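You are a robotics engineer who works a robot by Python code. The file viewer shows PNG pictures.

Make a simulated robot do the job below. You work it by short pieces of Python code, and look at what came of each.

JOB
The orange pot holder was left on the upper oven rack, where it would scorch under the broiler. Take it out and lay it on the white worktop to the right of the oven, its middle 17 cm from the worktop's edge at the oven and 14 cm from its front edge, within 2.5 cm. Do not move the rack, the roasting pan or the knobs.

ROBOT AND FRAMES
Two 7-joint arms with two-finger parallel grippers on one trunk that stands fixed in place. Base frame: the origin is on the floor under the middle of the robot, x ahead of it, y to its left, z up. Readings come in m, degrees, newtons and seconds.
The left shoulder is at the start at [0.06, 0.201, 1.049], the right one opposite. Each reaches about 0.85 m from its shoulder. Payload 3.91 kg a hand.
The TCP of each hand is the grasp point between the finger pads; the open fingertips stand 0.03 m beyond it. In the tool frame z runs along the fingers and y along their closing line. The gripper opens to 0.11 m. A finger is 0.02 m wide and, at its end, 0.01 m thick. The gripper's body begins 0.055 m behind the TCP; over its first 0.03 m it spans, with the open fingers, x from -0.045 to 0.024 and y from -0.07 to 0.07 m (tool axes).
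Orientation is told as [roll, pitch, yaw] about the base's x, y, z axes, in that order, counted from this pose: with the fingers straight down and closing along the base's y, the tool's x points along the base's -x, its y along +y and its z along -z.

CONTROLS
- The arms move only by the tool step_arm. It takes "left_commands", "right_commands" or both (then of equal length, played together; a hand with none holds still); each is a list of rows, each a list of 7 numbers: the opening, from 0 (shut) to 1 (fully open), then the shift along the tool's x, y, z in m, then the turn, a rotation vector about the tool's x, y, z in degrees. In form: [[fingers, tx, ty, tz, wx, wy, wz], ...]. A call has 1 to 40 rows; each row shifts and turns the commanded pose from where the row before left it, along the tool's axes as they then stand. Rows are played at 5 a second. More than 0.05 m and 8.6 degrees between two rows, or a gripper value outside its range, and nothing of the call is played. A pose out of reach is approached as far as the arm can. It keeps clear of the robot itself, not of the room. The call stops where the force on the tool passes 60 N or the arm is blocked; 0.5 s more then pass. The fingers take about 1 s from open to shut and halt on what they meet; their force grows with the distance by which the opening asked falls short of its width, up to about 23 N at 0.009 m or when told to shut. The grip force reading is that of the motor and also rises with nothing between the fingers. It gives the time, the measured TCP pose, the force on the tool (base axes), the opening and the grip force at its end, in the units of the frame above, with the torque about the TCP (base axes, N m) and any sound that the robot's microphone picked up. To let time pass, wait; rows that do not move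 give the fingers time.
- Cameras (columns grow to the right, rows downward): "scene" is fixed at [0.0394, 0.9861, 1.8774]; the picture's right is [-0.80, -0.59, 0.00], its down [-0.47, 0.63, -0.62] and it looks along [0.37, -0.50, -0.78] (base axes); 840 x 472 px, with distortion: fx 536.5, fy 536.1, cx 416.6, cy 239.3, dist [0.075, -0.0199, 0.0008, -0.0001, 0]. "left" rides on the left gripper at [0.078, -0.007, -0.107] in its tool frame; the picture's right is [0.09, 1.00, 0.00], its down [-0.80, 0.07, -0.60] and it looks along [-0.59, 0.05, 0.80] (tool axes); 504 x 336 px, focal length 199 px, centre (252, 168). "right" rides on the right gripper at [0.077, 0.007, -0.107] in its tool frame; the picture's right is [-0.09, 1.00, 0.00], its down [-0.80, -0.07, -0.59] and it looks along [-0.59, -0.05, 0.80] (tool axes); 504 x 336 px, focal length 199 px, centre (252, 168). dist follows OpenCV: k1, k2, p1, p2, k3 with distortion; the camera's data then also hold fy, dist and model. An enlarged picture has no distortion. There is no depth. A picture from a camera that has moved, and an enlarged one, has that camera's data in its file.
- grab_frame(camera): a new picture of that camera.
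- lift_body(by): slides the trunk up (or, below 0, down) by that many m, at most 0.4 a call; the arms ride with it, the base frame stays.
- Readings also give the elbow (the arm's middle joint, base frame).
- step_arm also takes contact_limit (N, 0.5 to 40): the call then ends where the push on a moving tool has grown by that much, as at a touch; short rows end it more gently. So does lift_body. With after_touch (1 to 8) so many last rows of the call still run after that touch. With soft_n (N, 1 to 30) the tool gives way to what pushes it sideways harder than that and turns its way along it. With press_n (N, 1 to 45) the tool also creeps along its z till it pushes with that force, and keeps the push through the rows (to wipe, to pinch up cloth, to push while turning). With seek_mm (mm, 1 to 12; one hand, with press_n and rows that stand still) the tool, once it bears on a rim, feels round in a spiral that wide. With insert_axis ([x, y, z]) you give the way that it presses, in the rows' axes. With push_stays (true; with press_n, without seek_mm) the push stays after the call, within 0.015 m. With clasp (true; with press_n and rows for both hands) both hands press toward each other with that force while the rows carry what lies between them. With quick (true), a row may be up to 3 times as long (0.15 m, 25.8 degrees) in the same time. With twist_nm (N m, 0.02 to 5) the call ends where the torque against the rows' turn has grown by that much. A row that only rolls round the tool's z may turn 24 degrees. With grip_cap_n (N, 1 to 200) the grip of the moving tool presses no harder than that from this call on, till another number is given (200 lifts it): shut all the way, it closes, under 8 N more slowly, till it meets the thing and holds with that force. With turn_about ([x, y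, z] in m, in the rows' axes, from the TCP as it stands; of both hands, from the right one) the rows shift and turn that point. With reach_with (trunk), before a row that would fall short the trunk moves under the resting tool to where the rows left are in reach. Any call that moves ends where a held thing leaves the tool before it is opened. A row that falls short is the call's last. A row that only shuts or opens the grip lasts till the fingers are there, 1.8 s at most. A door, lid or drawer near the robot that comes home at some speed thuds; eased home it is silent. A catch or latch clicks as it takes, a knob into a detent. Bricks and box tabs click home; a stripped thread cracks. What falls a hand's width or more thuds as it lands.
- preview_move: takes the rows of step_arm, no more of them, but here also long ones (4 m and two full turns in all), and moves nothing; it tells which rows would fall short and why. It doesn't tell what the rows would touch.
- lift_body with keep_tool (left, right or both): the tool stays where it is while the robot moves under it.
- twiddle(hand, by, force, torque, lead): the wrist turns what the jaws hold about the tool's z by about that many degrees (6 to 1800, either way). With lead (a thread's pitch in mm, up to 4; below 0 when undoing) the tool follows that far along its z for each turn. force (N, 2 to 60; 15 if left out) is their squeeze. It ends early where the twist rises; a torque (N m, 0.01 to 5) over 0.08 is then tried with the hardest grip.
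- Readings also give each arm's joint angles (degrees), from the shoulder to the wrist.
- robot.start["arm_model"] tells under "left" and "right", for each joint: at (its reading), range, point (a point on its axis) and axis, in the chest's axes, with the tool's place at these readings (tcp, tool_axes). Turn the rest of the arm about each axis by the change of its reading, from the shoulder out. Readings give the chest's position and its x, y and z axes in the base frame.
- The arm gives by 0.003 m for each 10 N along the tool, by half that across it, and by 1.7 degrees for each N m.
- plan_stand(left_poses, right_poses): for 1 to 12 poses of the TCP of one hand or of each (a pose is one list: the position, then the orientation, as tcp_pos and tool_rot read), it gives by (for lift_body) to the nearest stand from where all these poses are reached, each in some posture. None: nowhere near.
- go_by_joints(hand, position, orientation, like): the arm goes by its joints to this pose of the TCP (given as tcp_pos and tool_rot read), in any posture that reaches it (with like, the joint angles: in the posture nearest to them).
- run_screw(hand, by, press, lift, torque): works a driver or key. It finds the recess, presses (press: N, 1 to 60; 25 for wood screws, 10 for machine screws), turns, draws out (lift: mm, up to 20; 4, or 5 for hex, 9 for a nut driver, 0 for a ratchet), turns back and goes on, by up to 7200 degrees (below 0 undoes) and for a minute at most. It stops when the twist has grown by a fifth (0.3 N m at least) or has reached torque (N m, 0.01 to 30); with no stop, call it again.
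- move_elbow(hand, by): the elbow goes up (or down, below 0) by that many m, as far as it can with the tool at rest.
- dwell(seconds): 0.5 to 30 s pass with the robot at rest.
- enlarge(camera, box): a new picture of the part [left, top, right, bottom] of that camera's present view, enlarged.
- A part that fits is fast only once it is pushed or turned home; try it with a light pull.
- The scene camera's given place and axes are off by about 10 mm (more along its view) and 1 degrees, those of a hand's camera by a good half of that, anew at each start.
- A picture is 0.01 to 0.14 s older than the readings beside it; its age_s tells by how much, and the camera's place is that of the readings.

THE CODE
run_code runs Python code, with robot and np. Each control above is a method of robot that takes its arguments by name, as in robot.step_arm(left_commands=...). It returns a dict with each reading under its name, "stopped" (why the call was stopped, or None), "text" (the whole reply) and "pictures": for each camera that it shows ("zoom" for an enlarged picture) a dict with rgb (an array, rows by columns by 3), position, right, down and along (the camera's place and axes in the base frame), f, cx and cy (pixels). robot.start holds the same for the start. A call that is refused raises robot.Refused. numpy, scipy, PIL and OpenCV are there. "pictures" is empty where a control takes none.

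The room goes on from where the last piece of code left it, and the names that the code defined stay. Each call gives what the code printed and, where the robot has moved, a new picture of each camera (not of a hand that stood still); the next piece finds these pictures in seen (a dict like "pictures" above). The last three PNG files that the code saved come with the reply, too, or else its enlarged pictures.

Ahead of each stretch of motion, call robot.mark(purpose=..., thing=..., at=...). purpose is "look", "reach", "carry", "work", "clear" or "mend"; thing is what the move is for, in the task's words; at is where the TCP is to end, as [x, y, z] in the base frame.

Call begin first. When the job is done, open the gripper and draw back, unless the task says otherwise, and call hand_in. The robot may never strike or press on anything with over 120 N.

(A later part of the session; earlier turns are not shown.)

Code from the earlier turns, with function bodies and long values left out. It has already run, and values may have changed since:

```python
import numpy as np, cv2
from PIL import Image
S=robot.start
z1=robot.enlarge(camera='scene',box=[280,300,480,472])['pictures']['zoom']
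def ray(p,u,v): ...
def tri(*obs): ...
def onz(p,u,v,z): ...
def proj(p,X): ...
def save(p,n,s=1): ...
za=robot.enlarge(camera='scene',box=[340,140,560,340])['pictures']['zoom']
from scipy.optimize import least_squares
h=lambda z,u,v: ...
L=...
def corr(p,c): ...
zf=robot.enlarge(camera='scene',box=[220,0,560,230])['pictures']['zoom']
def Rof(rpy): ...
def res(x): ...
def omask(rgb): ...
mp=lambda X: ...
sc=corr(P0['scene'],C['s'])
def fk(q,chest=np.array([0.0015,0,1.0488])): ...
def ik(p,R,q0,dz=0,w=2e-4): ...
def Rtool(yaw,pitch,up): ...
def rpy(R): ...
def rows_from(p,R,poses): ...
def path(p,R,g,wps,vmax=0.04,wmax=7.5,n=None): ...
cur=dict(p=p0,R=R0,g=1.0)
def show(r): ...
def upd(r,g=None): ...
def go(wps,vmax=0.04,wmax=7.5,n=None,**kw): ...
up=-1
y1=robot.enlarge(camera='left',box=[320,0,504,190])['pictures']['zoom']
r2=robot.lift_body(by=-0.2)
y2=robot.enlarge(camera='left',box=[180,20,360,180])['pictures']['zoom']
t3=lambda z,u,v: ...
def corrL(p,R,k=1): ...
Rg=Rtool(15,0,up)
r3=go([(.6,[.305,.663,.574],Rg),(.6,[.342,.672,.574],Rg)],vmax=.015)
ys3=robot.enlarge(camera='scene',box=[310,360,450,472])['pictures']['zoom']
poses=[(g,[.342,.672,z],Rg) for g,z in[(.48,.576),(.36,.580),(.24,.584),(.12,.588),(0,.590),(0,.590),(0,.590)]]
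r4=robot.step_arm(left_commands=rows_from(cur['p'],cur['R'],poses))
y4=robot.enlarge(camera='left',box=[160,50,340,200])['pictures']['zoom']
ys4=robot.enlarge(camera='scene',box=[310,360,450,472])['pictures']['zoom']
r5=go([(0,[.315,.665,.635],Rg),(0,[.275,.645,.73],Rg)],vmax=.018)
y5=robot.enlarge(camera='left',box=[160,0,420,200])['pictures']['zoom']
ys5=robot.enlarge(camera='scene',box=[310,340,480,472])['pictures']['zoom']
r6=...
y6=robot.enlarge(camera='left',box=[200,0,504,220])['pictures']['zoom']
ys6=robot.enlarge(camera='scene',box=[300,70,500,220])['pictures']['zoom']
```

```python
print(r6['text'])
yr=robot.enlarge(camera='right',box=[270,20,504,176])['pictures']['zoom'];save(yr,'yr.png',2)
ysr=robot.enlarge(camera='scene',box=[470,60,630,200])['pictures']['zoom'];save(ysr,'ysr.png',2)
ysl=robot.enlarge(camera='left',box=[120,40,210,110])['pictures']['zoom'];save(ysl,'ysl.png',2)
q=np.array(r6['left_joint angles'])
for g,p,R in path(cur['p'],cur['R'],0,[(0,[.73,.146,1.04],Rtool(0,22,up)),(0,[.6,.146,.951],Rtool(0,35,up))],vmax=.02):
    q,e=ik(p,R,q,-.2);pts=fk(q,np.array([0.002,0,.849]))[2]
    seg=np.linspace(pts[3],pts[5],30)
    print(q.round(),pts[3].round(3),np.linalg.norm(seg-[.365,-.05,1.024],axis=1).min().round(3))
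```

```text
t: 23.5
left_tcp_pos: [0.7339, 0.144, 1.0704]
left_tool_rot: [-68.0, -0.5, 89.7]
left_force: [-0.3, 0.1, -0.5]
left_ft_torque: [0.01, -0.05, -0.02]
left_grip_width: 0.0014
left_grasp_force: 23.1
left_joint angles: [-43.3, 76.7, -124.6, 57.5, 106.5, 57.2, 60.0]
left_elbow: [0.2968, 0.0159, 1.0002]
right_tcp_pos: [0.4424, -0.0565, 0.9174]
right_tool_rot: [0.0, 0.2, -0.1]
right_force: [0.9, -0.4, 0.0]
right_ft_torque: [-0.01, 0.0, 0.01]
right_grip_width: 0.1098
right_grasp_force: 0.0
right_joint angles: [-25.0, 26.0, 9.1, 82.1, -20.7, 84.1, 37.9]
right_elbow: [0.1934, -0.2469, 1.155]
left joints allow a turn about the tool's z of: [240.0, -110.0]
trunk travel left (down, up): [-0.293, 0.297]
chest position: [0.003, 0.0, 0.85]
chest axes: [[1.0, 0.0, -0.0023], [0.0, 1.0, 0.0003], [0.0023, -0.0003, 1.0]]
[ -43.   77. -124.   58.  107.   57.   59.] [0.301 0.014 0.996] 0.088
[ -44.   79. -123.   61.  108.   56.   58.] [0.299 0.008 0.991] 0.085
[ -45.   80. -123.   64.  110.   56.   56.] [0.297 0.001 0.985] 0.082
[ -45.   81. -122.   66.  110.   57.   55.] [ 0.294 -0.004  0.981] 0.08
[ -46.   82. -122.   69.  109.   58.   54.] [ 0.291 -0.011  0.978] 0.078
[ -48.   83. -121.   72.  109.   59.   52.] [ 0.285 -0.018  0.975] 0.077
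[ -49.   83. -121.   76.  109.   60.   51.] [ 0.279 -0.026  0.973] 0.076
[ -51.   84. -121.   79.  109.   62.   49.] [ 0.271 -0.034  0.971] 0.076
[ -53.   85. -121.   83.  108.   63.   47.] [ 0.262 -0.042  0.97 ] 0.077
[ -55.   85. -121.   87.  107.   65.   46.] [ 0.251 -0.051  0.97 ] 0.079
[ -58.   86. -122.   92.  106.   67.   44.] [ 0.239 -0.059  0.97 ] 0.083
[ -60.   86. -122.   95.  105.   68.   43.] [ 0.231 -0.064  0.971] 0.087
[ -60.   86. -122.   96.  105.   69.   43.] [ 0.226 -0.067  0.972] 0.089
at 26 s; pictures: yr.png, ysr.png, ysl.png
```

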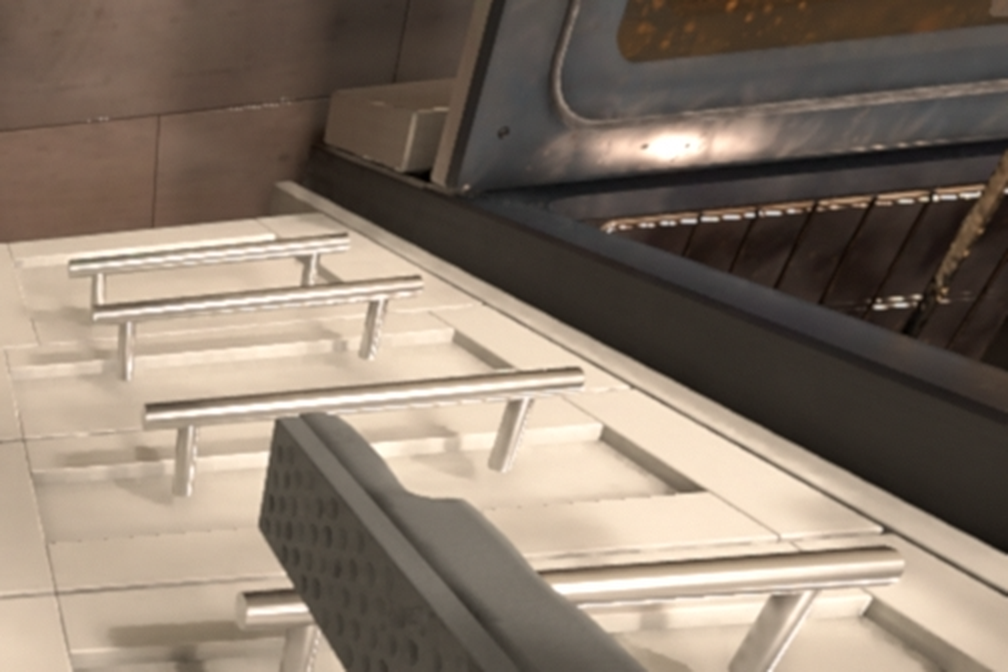

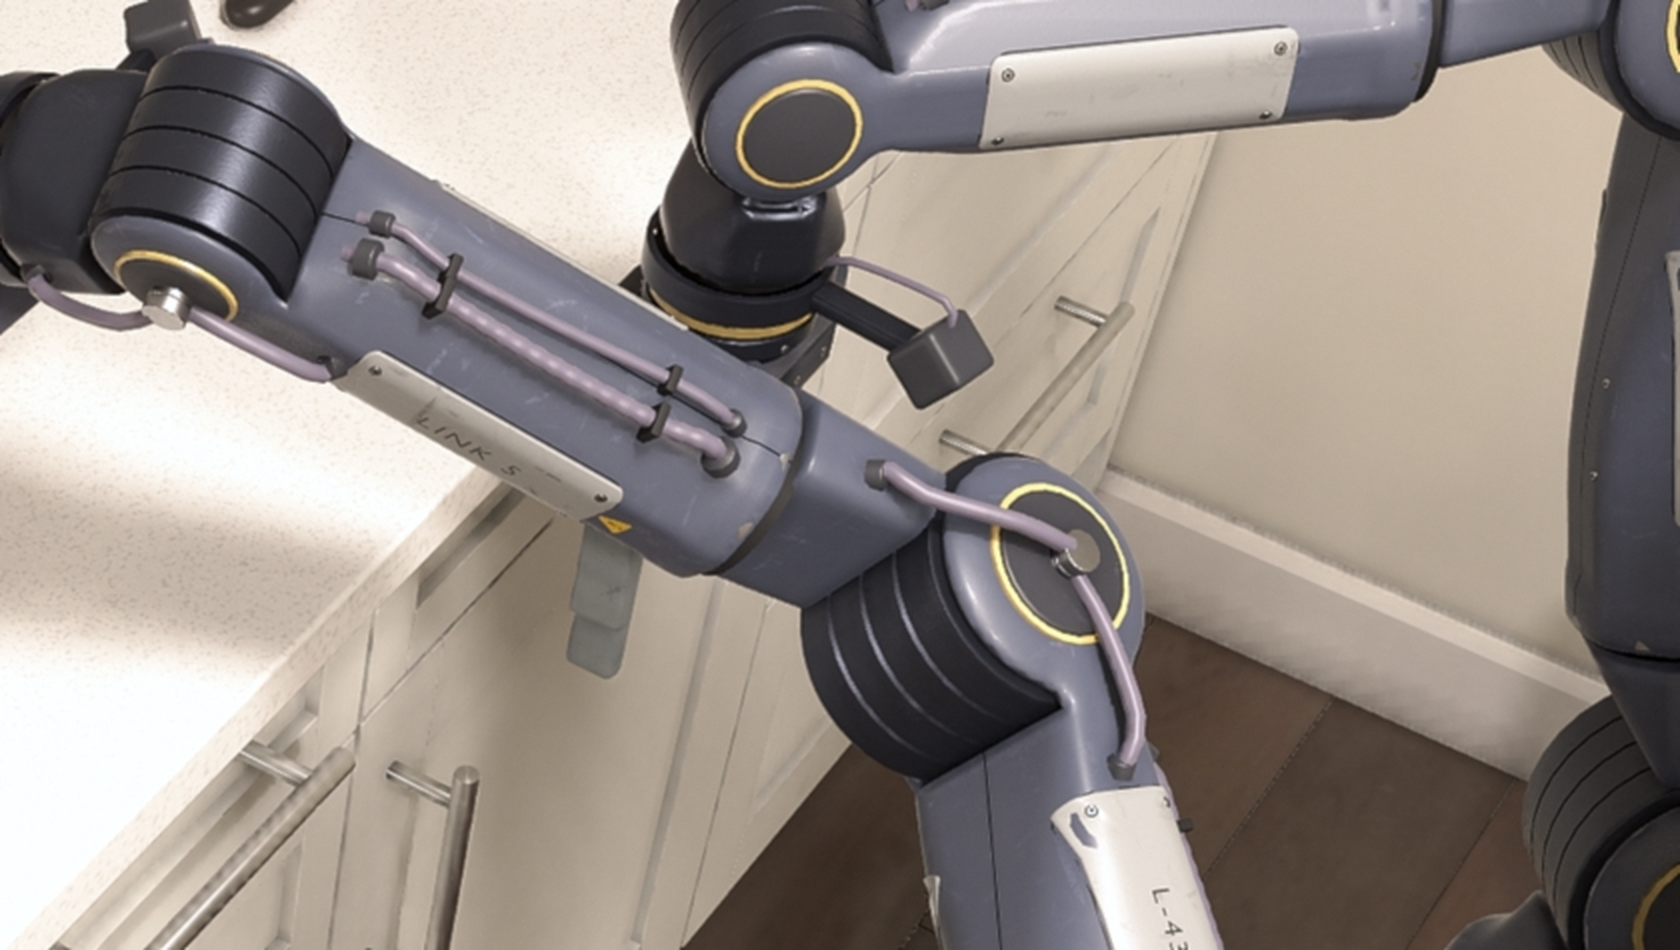

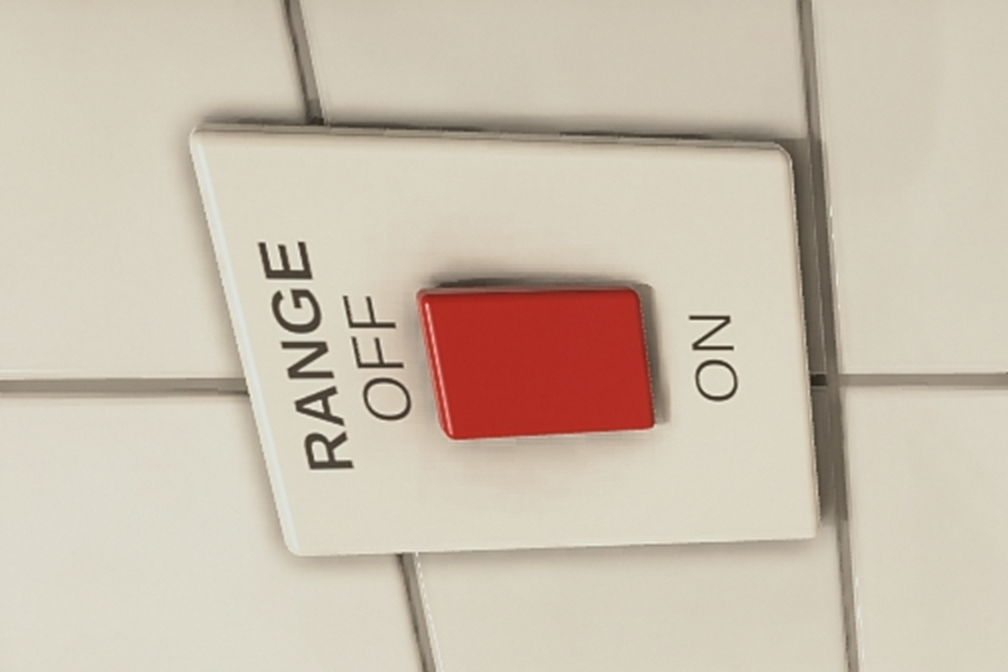

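```python
for k,uv in dict(h1=(900,565),h2=(582,378),h3=(421,285),h4=(347,241),h1f=(241,611),h2f=(146,416),h3f=(94,312),h4f=(70,268),screw=(503,132),floor=(158,116)).items(): L[k].append(('r',*h(yr,*uv)))
L['on']=[('s',*h(zf,312,160)),('l',*h(ysl,716,381))]
L['j1'].append(('l',*t3(y1,1440,62)))
L['phc'].append(('l',*t3(y1,955,530)))
def pose(r,s='left'): return np.array(r[s+'_tcp_pos']),Rof(r[s+'_tool_rot'])
def tp(r,v,s='left'):
    p,R=pose(r,s);return p+R@np.array(v)
known=[('s',*h(za,829,175),tp(S,[0,.063,.03]),.002),('s',*h(ysr,588,672),tp(r6,[0,.063,.03],'right'),.002),('s',ys4,410,250,tp(r4,[0,-.009,.03]),.0015),('s',ys3,415,240,tp(r3,[0,-.041,.03]),.0015),('s',ys5,463,232,tp(r5,[0,-.009,.03]),.0015),('s',*h(ys6,716,70),tp(r6,[0,-.009,.03]),.002),
('l',*t3(y2,334,670),tp(r2,[.01,-.0325,.03]),.008),('l',*t3(y2,905,716),tp(r2,[.01,.0325,.03]),.008),('r',*h(yr,277,418),tp(r6,[.01,.0549,.03],'right'),.008),('r',*h(yr,260,526),tp(r6,[-.01,.0549,.03],'right'),.008)]
def cc(p,c):
    M=np.c_[p['right'],p['down'],p['along']]
    return corr(p,np.r_[M@c[:3],M@c[3:]])
names=list(L)
def res(x):
    C={'s':x[:6],'l':x[6:12],'r':x[12:18]};X=x[18:].reshape(-1,3);r=[]
    for k,Xi in zip(names,X):
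        for c,p,u,v in L[k]:
            r+=list((proj(cc(p,C[c]),Xi)-[u,v])/p['f']/(0.001 if c=='s' else .002))
    for c,p,u,v,Xi,sg in known: r+=list((proj(cc(p,C[c]),Xi)-[u,v])/p['f']/sg)
    r+=list(C['s'][:3]/[.01,.01,.02])+list(C['s'][3:]/np.radians(.8))
    for c in'lr': r+=list(C[c][:3]/.005)+list(C[c][3:]/np.radians(.5))
    D=dict(zip(names,X))
    r+=list((D['h1']-D['h4'])[:2]/.002)
    r.append((D['h1']-D['h1f'])[2]/.002);r.append((D['j1']-D['j2'])[2]/.002);r.append(D['floor'][2]/.004)
    return np.array(r)
x0=np.r_[np.zeros(18),np.concatenate([tri(*[x[1:] for x in L[k]])[0] for k in names])]
sol=least_squares(res,x0,loss='soft_l1');x=sol.x
print(sol.cost,np.abs(sol.fun).max())
C2={'s':x[:6],'l':x[6:12],'r':x[12:18]}
for c in C2: print(c,C2[c][:3].round(4),np.degrees(C2[c][3:]).round(2))
D=dict(zip(names,x[18:].reshape(-1,3)))
for k in D: print(k,D[k].round(4))
print(sol.fun.round(1))
zt=D['corner'][2];q=cc(ys6,C2['s'])
print([onz(q,u/2,v/2,zt) for u,v in[(0,355),(943,882),(1440,378)]])
```

```text
18.328327512371185 3.3128373206617168
s [ 0.0004  0.0094 -0.0026] [-0.64  0.31 -0.02]
l [0.0037 0.     0.0058] [ 0.09 -0.23 -0.29]
r [0.     0.0013 0.0166] [-0.76 -0.18 -0.05]
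corner [0.5289 0.3138 0.9073]
rackc [0.3983 0.3804 0.6182]
h1 [0.5286 0.2096 0.8074]
h2 [0.5291 0.2098 0.6624]
h3 [0.5298 0.2099 0.5182]
h4 [0.53   0.2101 0.4147]
h1f [0.5296 0.0295 0.8062]
h2f [0.5297 0.0311 0.6619]
h3f [0.5295 0.0316 0.5173]
h4f [0.5312 0.0322 0.4131]
screw [0.492  0.3455 0.3194]
glass [0.5101 0.3328 0.9091]
floor [0.499  0.1756 0.0007]
button [0.4805 0.5027 0.8462]
phc [0.4153 0.6901 0.5815]
rod1 [0.4565 0.5795 0.5769]
rod2 [0.4559 0.8165 0.5777]
j1 [0.3952 0.586  0.5799]
j2 [0.3952 0.8109 0.5802]
stitch [0.3681 0.6335 0.5818]
on [1.1304 0.1847 1.0627]
[-0.   0.2 -0.1 -1.   0.1  0.8 -0.3  0.2 -0.5 -1.1  0.3  0.7  0.1 -0.7
  0.2  1.1  0.5  0.5 -0.3 -1.  -0.3  0.1 -0.4  0.6  0.2 -0.4 -0.  -0.2
 -0.7 -0.4 -0.1  0.3  0.  -0.1 -0.  -0.5 -0.5 -0.5 -0.1 -0.1 -0.2 -0.4
  0.1 -0.3  0.3  0.2 -1.1  0.1  0.6  0.1  0.5  0.2  0.3  0.4 -0.1 -0.1
  0.4  0.3  0.1 -0.7  0.3  0.1 -0.1  0.7  0.3 -0.4  0.8 -0.2 -0.2  0.1
  0.1 -0.1  0.2  0.1 -0.1  0.2 -0.  -0.3  0.7  0.6 -0.   0.5  0.3  0.3
  0.1  0.1 -0.3 -0.3  0.   0.   0.   0.   0.  -0.4 -1.  -0.2 -0.2  0.4
 -0.3 -0.1 -0.  -0.2 -0.5 -0.3 -0.  -0.5 -0.4  0.4  0.8  0.1  0.1 -0.2
 -0.   0.1 -0.1 -0.   2.3  0.4  0.2  1.1 -0.1  0.5 -0.3 -0.1  0.1 -0.3
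 -0.1 -0.8  0.2  0.4 -0.7  0.1  0.2 -0.5 -0.5  0.2  1.3 -0.   0.1  0.2
 -0.  -0.6 -0.4  0.4  0.   0.9 -0.1 -0.8  0.4 -0.   0.7  0.   1.2  0.2
 -0.5 -0.6  0.   0.3  3.3 -1.5 -0.4 -0.1 -0.7 -0.2  0.6 -0.1  0.2]
[array([1.03  , 0.3125, 0.9073]), array([0.5293, 0.3127, 0.9073]), array([ 0.5277, -0.0426,  0.9073])]
at 26 s; pictures: none, as the robot has not moved
```

```python
robot.mark(purpose='carry',thing='orange pot holder',at=[.625,.143,.972])
r7=robot.move_elbow(hand='left',by=0.12);upd(r7);show(r7)
if r7['left_elbow'][2]>1.06 and not r7['stopped']:
    r8=go([(0,[.733,.143,1.035],Rtool(0,22,up)),(0,[.68,.143,1.008],Rtool(0,26,up)),(0,[.625,.143,.972],Rtool(0,31,up))],vmax=.012)
    y8=robot.enlarge(camera='left',box=[180,0,480,220])['pictures']['zoom'];save(y8,'y3.png',2)
    ys8=robot.enlarge(camera='scene',box=[320,80,520,220])['pictures']['zoom'];save(ys8,'ys3.png',2)
```

```text
{'stopped': None, 't': 27.7, 'left_tcp_pos': [0.734, 0.1445, 1.0708], 'left_tool_rot': [-68.1, -0.5, 89.7], 'left_force': [0.6, 0.5, -0.4], 'left_ft_torque': [0.02, 0.0, -0.03], 'left_grip_width': 0.0014, 'left_grasp_force': 23.0, 'left_joint angles': [-48.0, 51.4, -74.7, 57.5, 49.4, 29.7, 68.3], 'left_elbow': [0.2384, 0.0898, 1.1145], 'right_tcp_pos': [0.4423, -0.0562, 0.9175], 'chest position': [0.0029, 0.0002, 0.8503]}
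{'stopped': None, 't': 31.6, 'left_tcp_pos': [0.6244, 0.1418, 0.9723], 'left_tool_rot': [-59.1, 0.1, 90.0], 'left_force': [-0.1, 0.1, -0.9], 'left_ft_torque': [0.0, -0.03, 0.04], 'left_grip_width': 0.0014, 'left_grasp_force': 22.7, 'left_joint angles': [-66.9, 41.4, -75.8, 91.8, 46.6, 18.2, 60.5], 'left_elbow': [0.146, 0.0932, 1.1572], 'right_tcp_pos': [0.4423, -0.0564, 0.9174], "left joints allow a turn about the tool's z of": [320.0, -130.0], 'chest position': [0.0026, 0.0001, 0.8503]}
at 32 s; pictures: scene, left, y3.png, ys3.png
```

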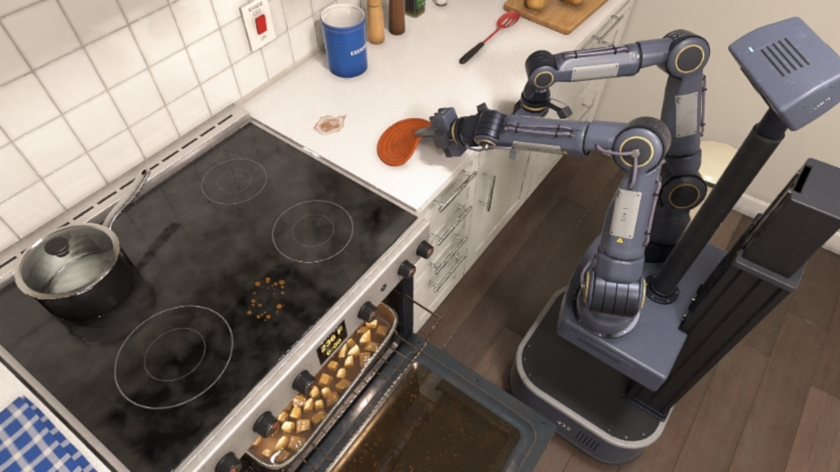

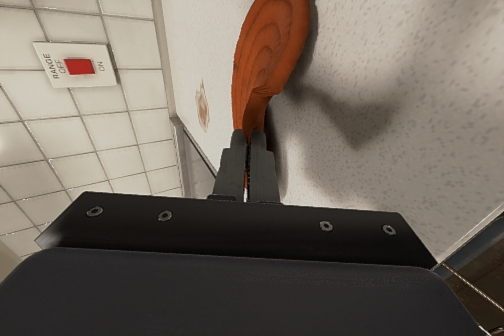

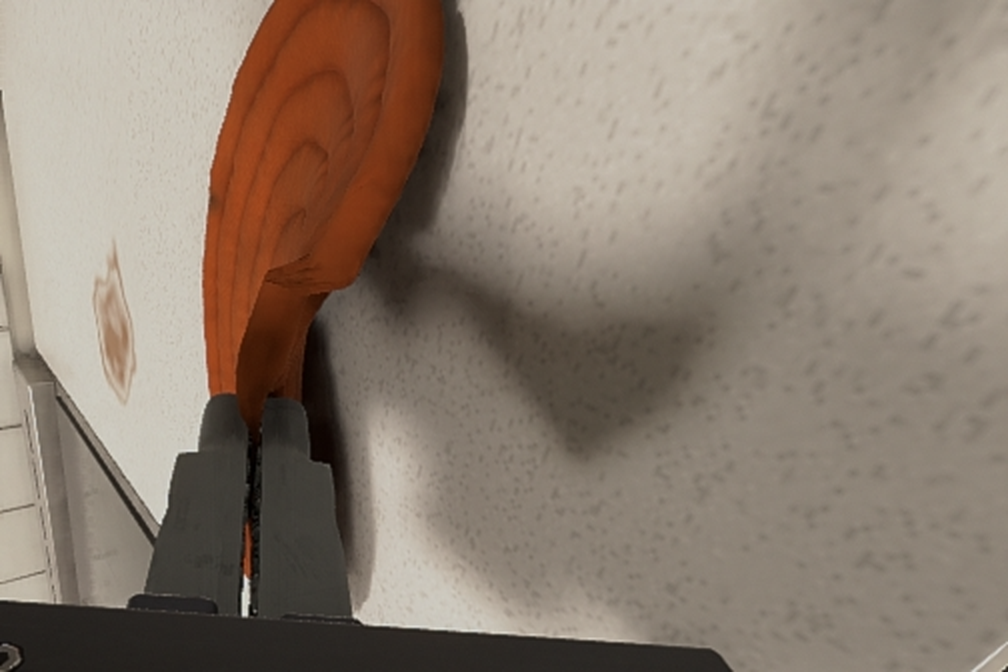

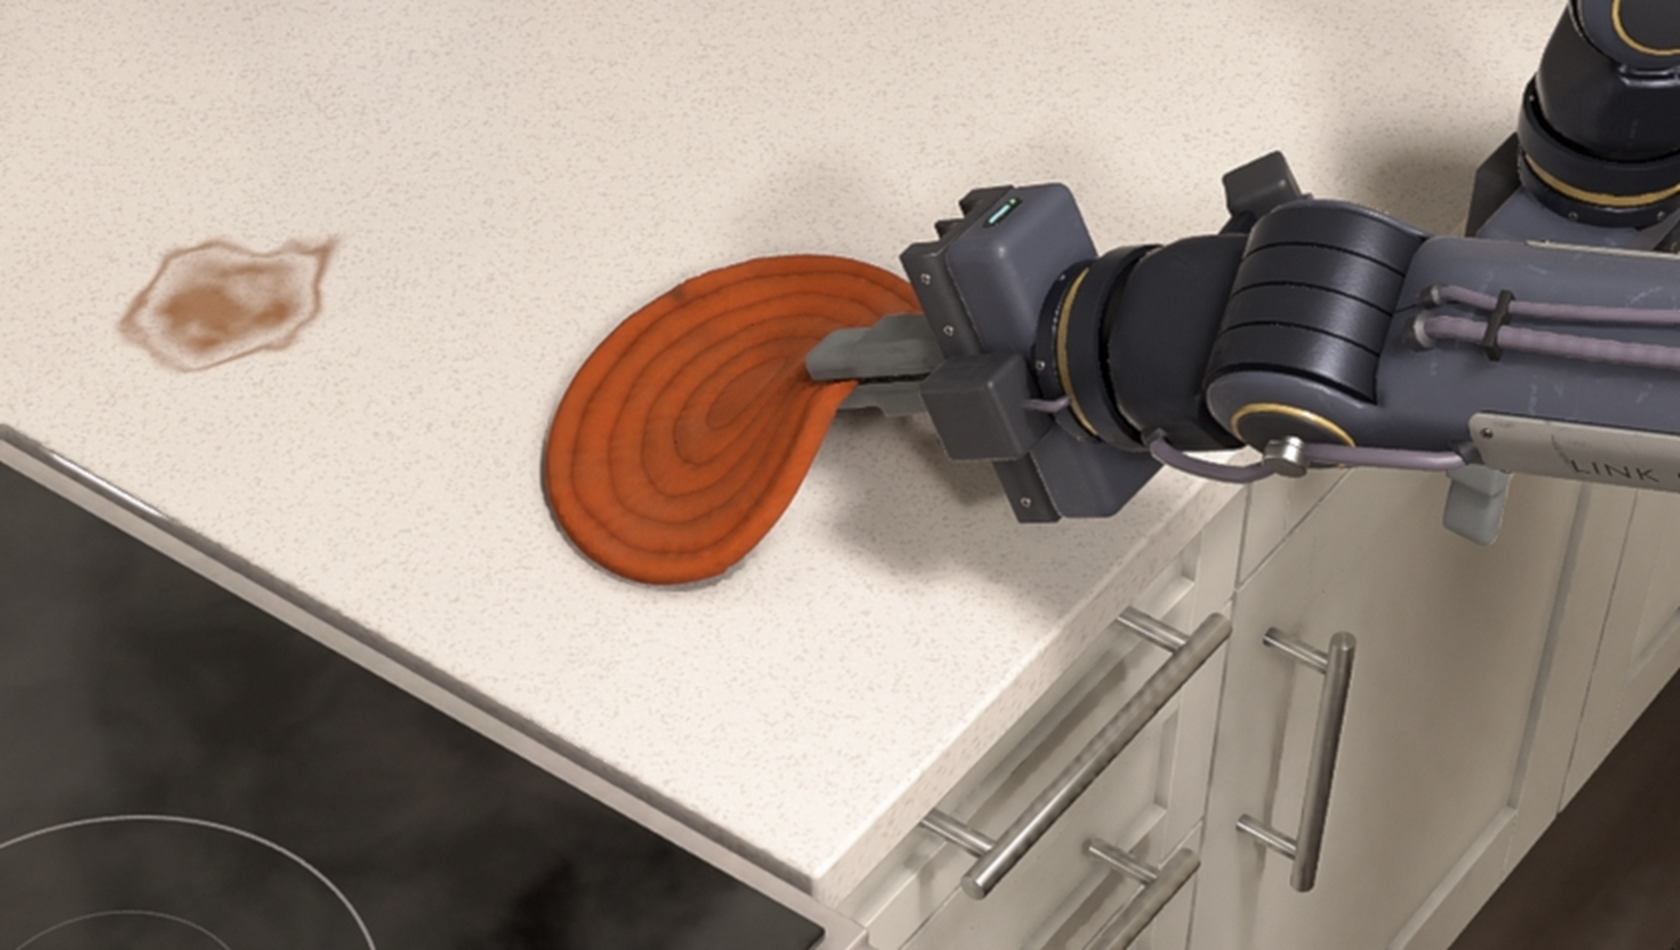

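```python
a=cc(ys8,C2['s']);b=cc(y8,C2['l'])
print('stain',tri(h(a,338,240),h(b,113,242)),tri(h(a,121,328),h(b,126,404)))
print('burn',tri(h(a,681,294),h(b,215,200)))
for z in(.917,.925,.93):print('centre',onz(a,745/2,392/2,z))
W=np.array([onz(a,u/2,v/2,.915) for u,v in[(910,285),(870,264),(810,254),(750,260),(680,283),(620,323),(575,375),(550,430),(548,490),(575,545),(620,575),(670,583),(720,570)]]);print(W)
print(cv2.fitEllipse((W[:,:2]*1000).astype(np.float32)))
print('body low',proj(a,tp(r8,[-.02,.06,-.055]))*2,proj(a,tp(r8,[-.02,.07,-.055]))*2)
```

```text
stain (array([0.8854, 0.1551, 0.9123]), [0.0006, 0.0006]) (array([0.9064, 0.258 , 0.9122]), [0.0101, 0.0101])
burn (array([0.7459, 0.1079, 0.9221]), [0.0004, 0.0004])
centre [0.694  0.1347 0.917 ]
centre [0.6885 0.1418 0.925 ]
centre [0.685  0.1463 0.93  ]
[[0.6807 0.0428 0.915 ]
 [0.7011 0.0419 0.915 ]
 [0.7241 0.0513 0.915 ]
 [0.7413 0.0687 0.915 ]
 [0.7552 0.0967 0.915 ]
 [0.7595 0.13   0.915 ]
 [0.7546 0.1646 0.915 ]
 [0.7426 0.1951 0.915 ]
 [0.7222 0.2216 0.915 ]
 [0.6953 0.2388 0.915 ]
 [0.6719 0.2413 0.915 ]
 [0.6543 0.2336 0.915 ]
 [0.6436 0.217  0.915 ]]
((689.987548828125, 140.98838806152344), (135.7308807373047, 200.370849609375), 7.875530242919922)
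body low [1023.8437626   528.48835758] [1034.34318691  551.57164065]
at 32 s; pictures: none, as the robot has not moved
```

```python
robot.mark(purpose='carry',thing='orange pot holder',at=[.599,.144,.950])
r9=go([(0,[.599,.144,.950],Rtool(0,34,up))],vmax=.012)
ys9=robot.enlarge(camera='scene',box=[320,80,520,220])['pictures']['zoom'];save(ys9,'ys3.png',2)
a=cc(ys9,C2['s']);ct=omask(ys9['rgb']);W=np.array([onz(a,u,v,.917) for u,v in ct]);print(W.min(0),W.max(0))
print(proj(a,[.668,.143,.92])*2)
```

```text
{'stopped': None, 't': 33.1, 'left_tcp_pos': [0.6004, 0.1439, 0.9498], 'left_tool_rot': [-55.9, -0.1, 90.0], 'left_force': [1.2, 0.0, -0.5], 'left_ft_torque': [0.01, 0.0, 0.02], 'left_grip_width': 0.0014, 'left_grasp_force': 23.0, 'left_joint angles': [-70.0, 40.3, -77.1, 97.2, 45.7, 17.9, 60.3], 'left_elbow': [0.1376, 0.0986, 1.1656], 'right_tcp_pos': [0.4423, -0.0563, 0.9174], "left joints allow a turn about the tool's z of": [320.0, -130.0], 'chest position': [0.0026, 0.0001, 0.8503]}
[0.6143 0.0428 0.917 ] [0.7437 0.2461 0.917 ]
[786.12041796 425.06657581]
at 33 s; pictures: scene, left, ys3.png
```

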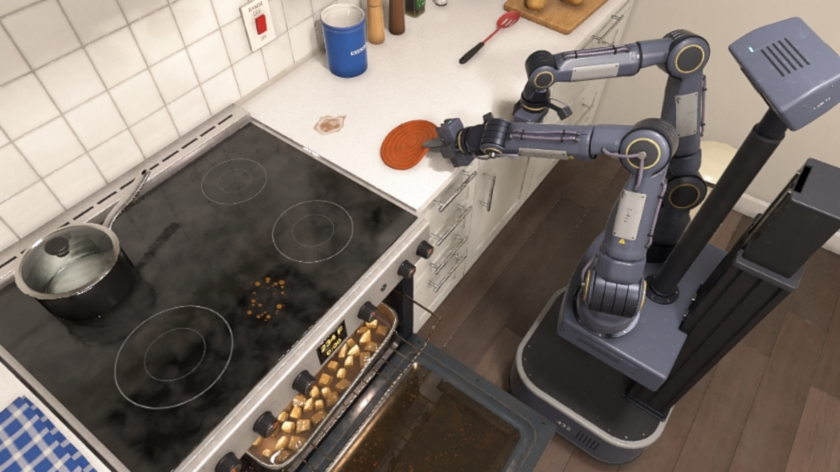

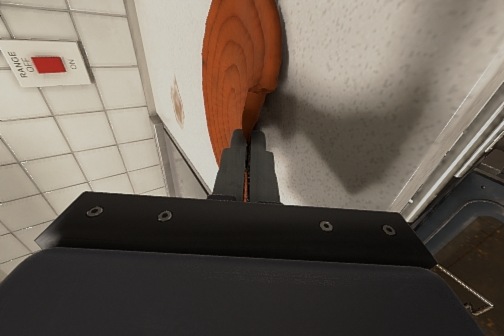

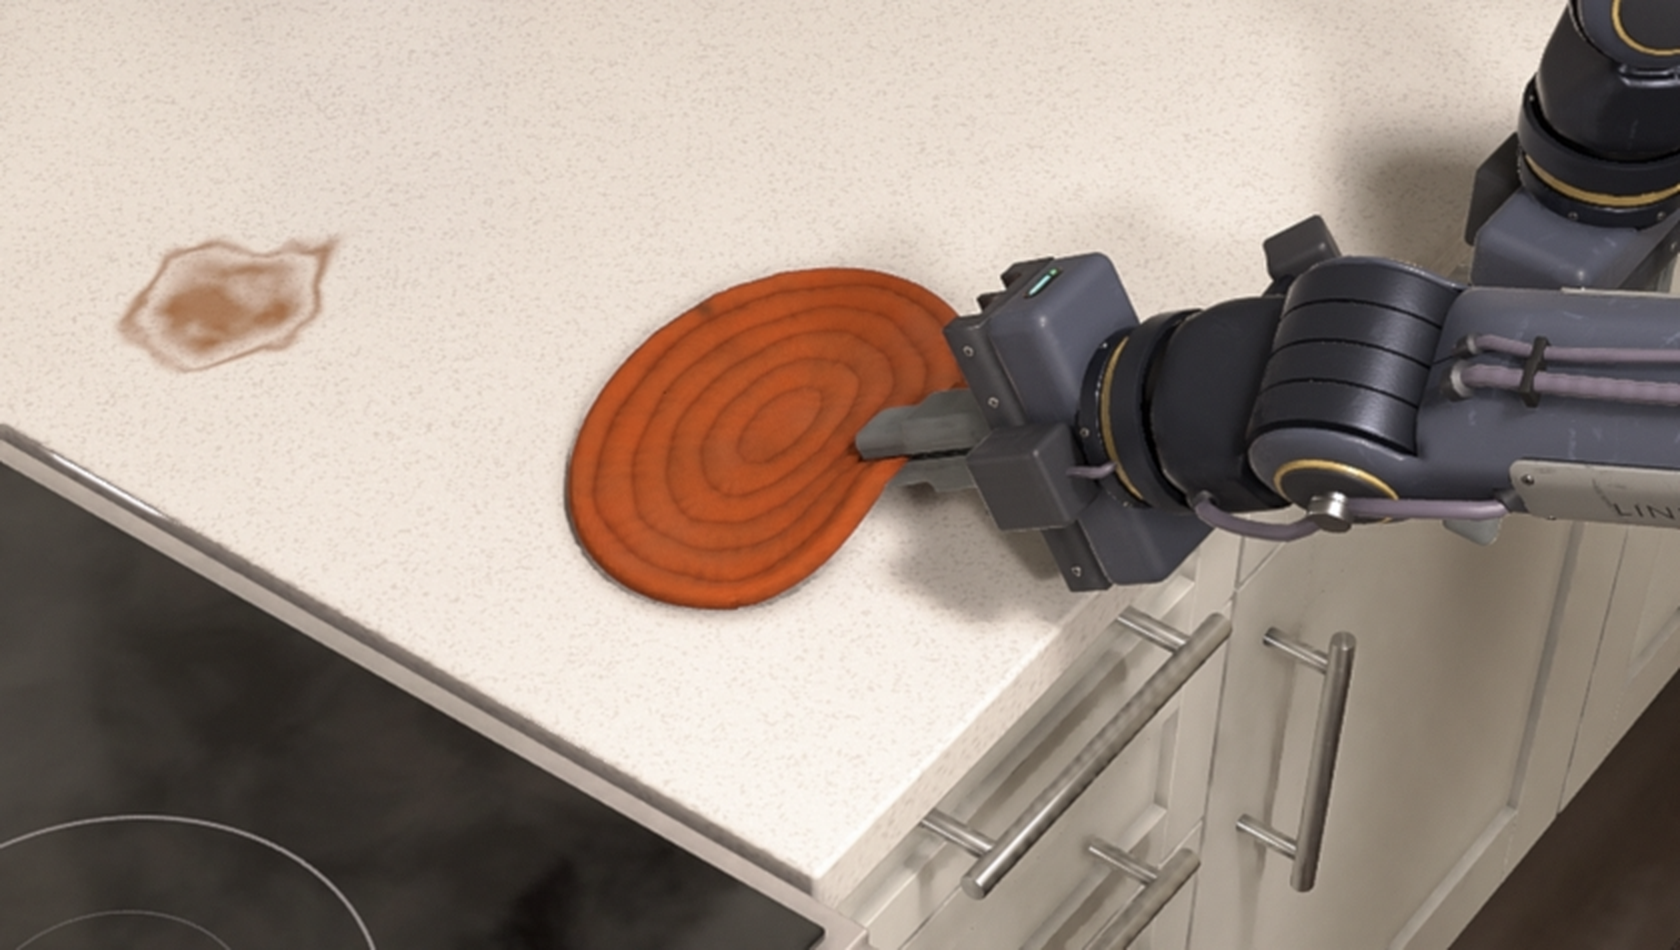

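```python
robot.mark(purpose='clear',thing='orange pot holder',at=[.51,.18,1.05])
Rp=Rtool(0,34,up);pp=np.array([.600,.144,.952])
poses=[(.18,pp,Rp),(.18,pp,Rp),(.18,pp,Rp)]+path(pp,Rp,.18,[(.3,[.562,.144,.971],Rp),(1,[.51,.18,1.05],Rtool(0,44,up))],vmax=.015)
rows=rows_from(cur['p'],cur['R'],poses)
pv=robot.preview_move(left_commands=rows)['text'];print(pv)
if 'every row' in pv:
    r10=robot.step_arm(left_commands=rows);upd(r10,1);show(r10)
ys10=robot.enlarge(camera='scene',box=[320,80,520,220])['pictures']['zoom'];save(ys10,'ys3.png',2)
a=cc(ys10,C2['s']);ct=omask(ys10['rgb']);W=np.array([onz(a,u,v,.917) for u,v in ct])
E=cv2.fitEllipse((W[:,:2]*1000).astype(np.float32));cn=onz(a,815/2,878/2,.912);print(E,cn)
print('from front',E[0][0]/1000-cn[0],'from oven edge',cn[1]-E[0][1]/1000)
zz=robot.enlarge(camera='scene',box=[280,300,480,472])['pictures']['zoom']
Image.fromarray(np.vstack([z1['rgb'],zz['rgb']])).save('cmp.png')
```

```text
every row is in reach
{'stopped': None, 't': 36.7, 'left_tcp_pos': [0.5081, 0.1815, 1.0496], 'left_tool_rot': [-45.8, 0.2, 90.1], 'left_force': [-0.2, -0.7, -0.3], 'left_ft_torque': [-0.03, 0.0, 0.0], 'left_grip_width': 0.1102, 'left_grasp_force': 0.1, 'left_joint angles': [-89.8, 38.2, -106.1, 90.7, 32.1, 50.4, 69.6], 'left_elbow': [0.062, 0.0981, 1.1706], 'right_tcp_pos': [0.4424, -0.0563, 0.9173], "left joints allow a turn about the tool's z of": [290.0, -120.0], 'chest position': [0.0012, -0.0002, 0.8479]}
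((669.2033081054688, 144.43902587890625), (144.15907287597656, 203.60025024414062), 8.218655586242676) [0.5266 0.3163 0.912 ]
from front 0.14260330810546884 from oven edge 0.17186097412109377
at 37 s; pictures: scene, left, ys3.png, cmp.png
```

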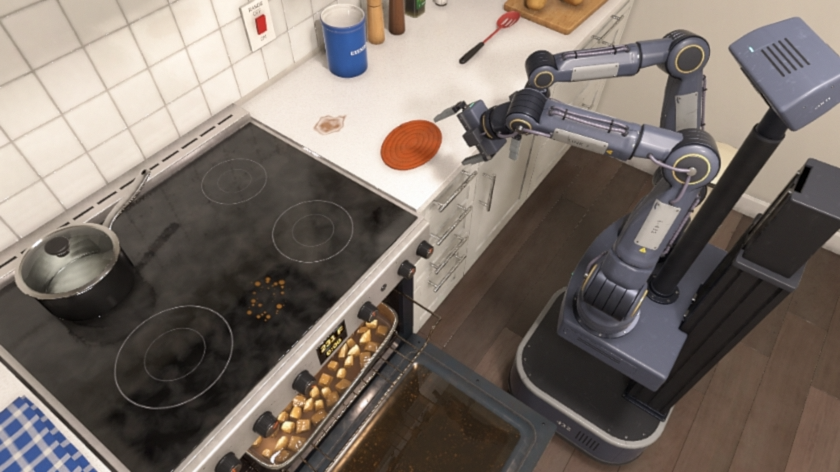

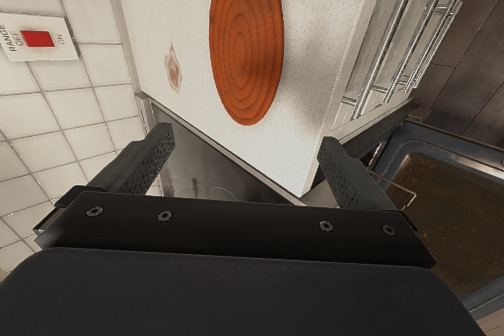

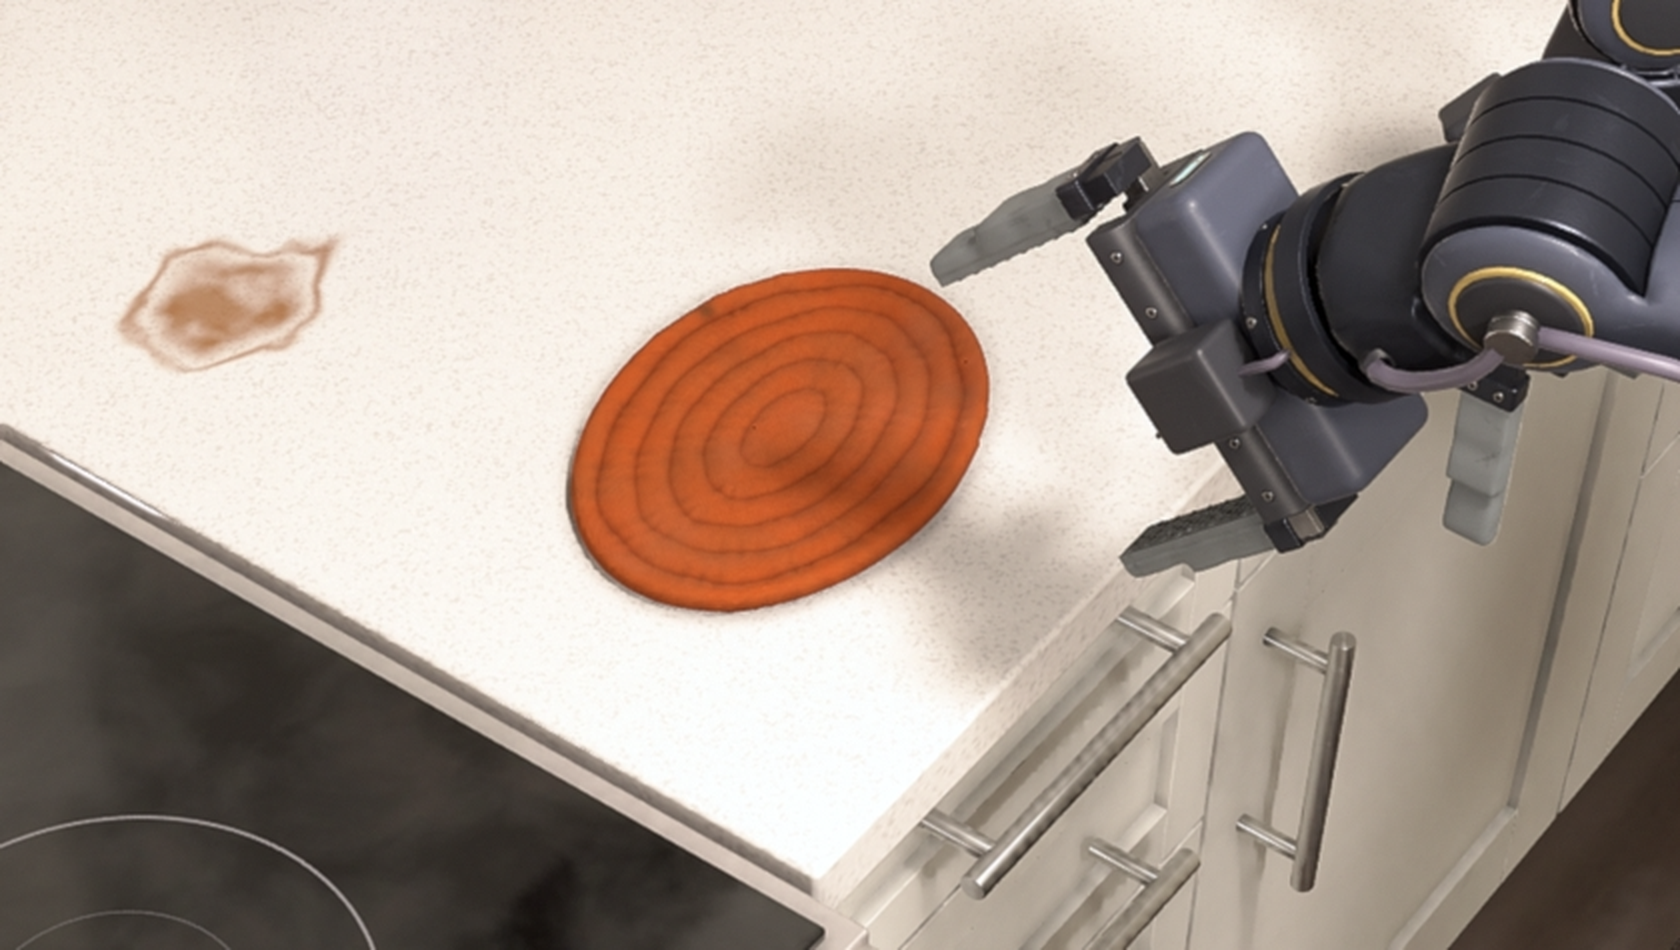

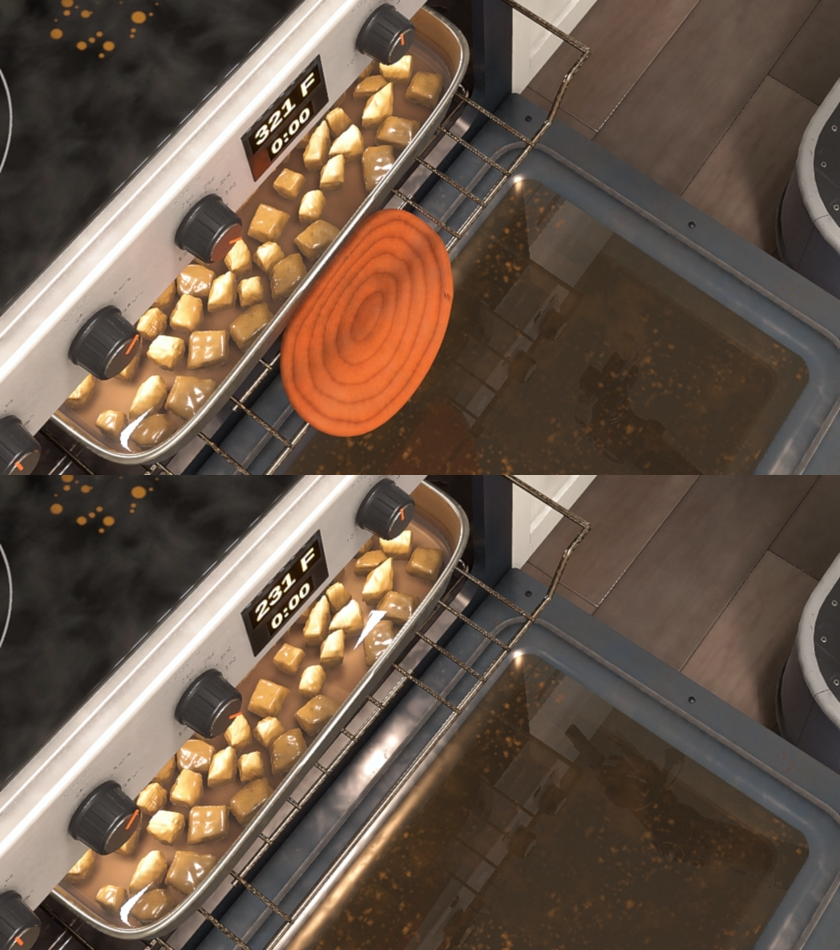

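Request:
hand_in()

```text
Handed in.
```

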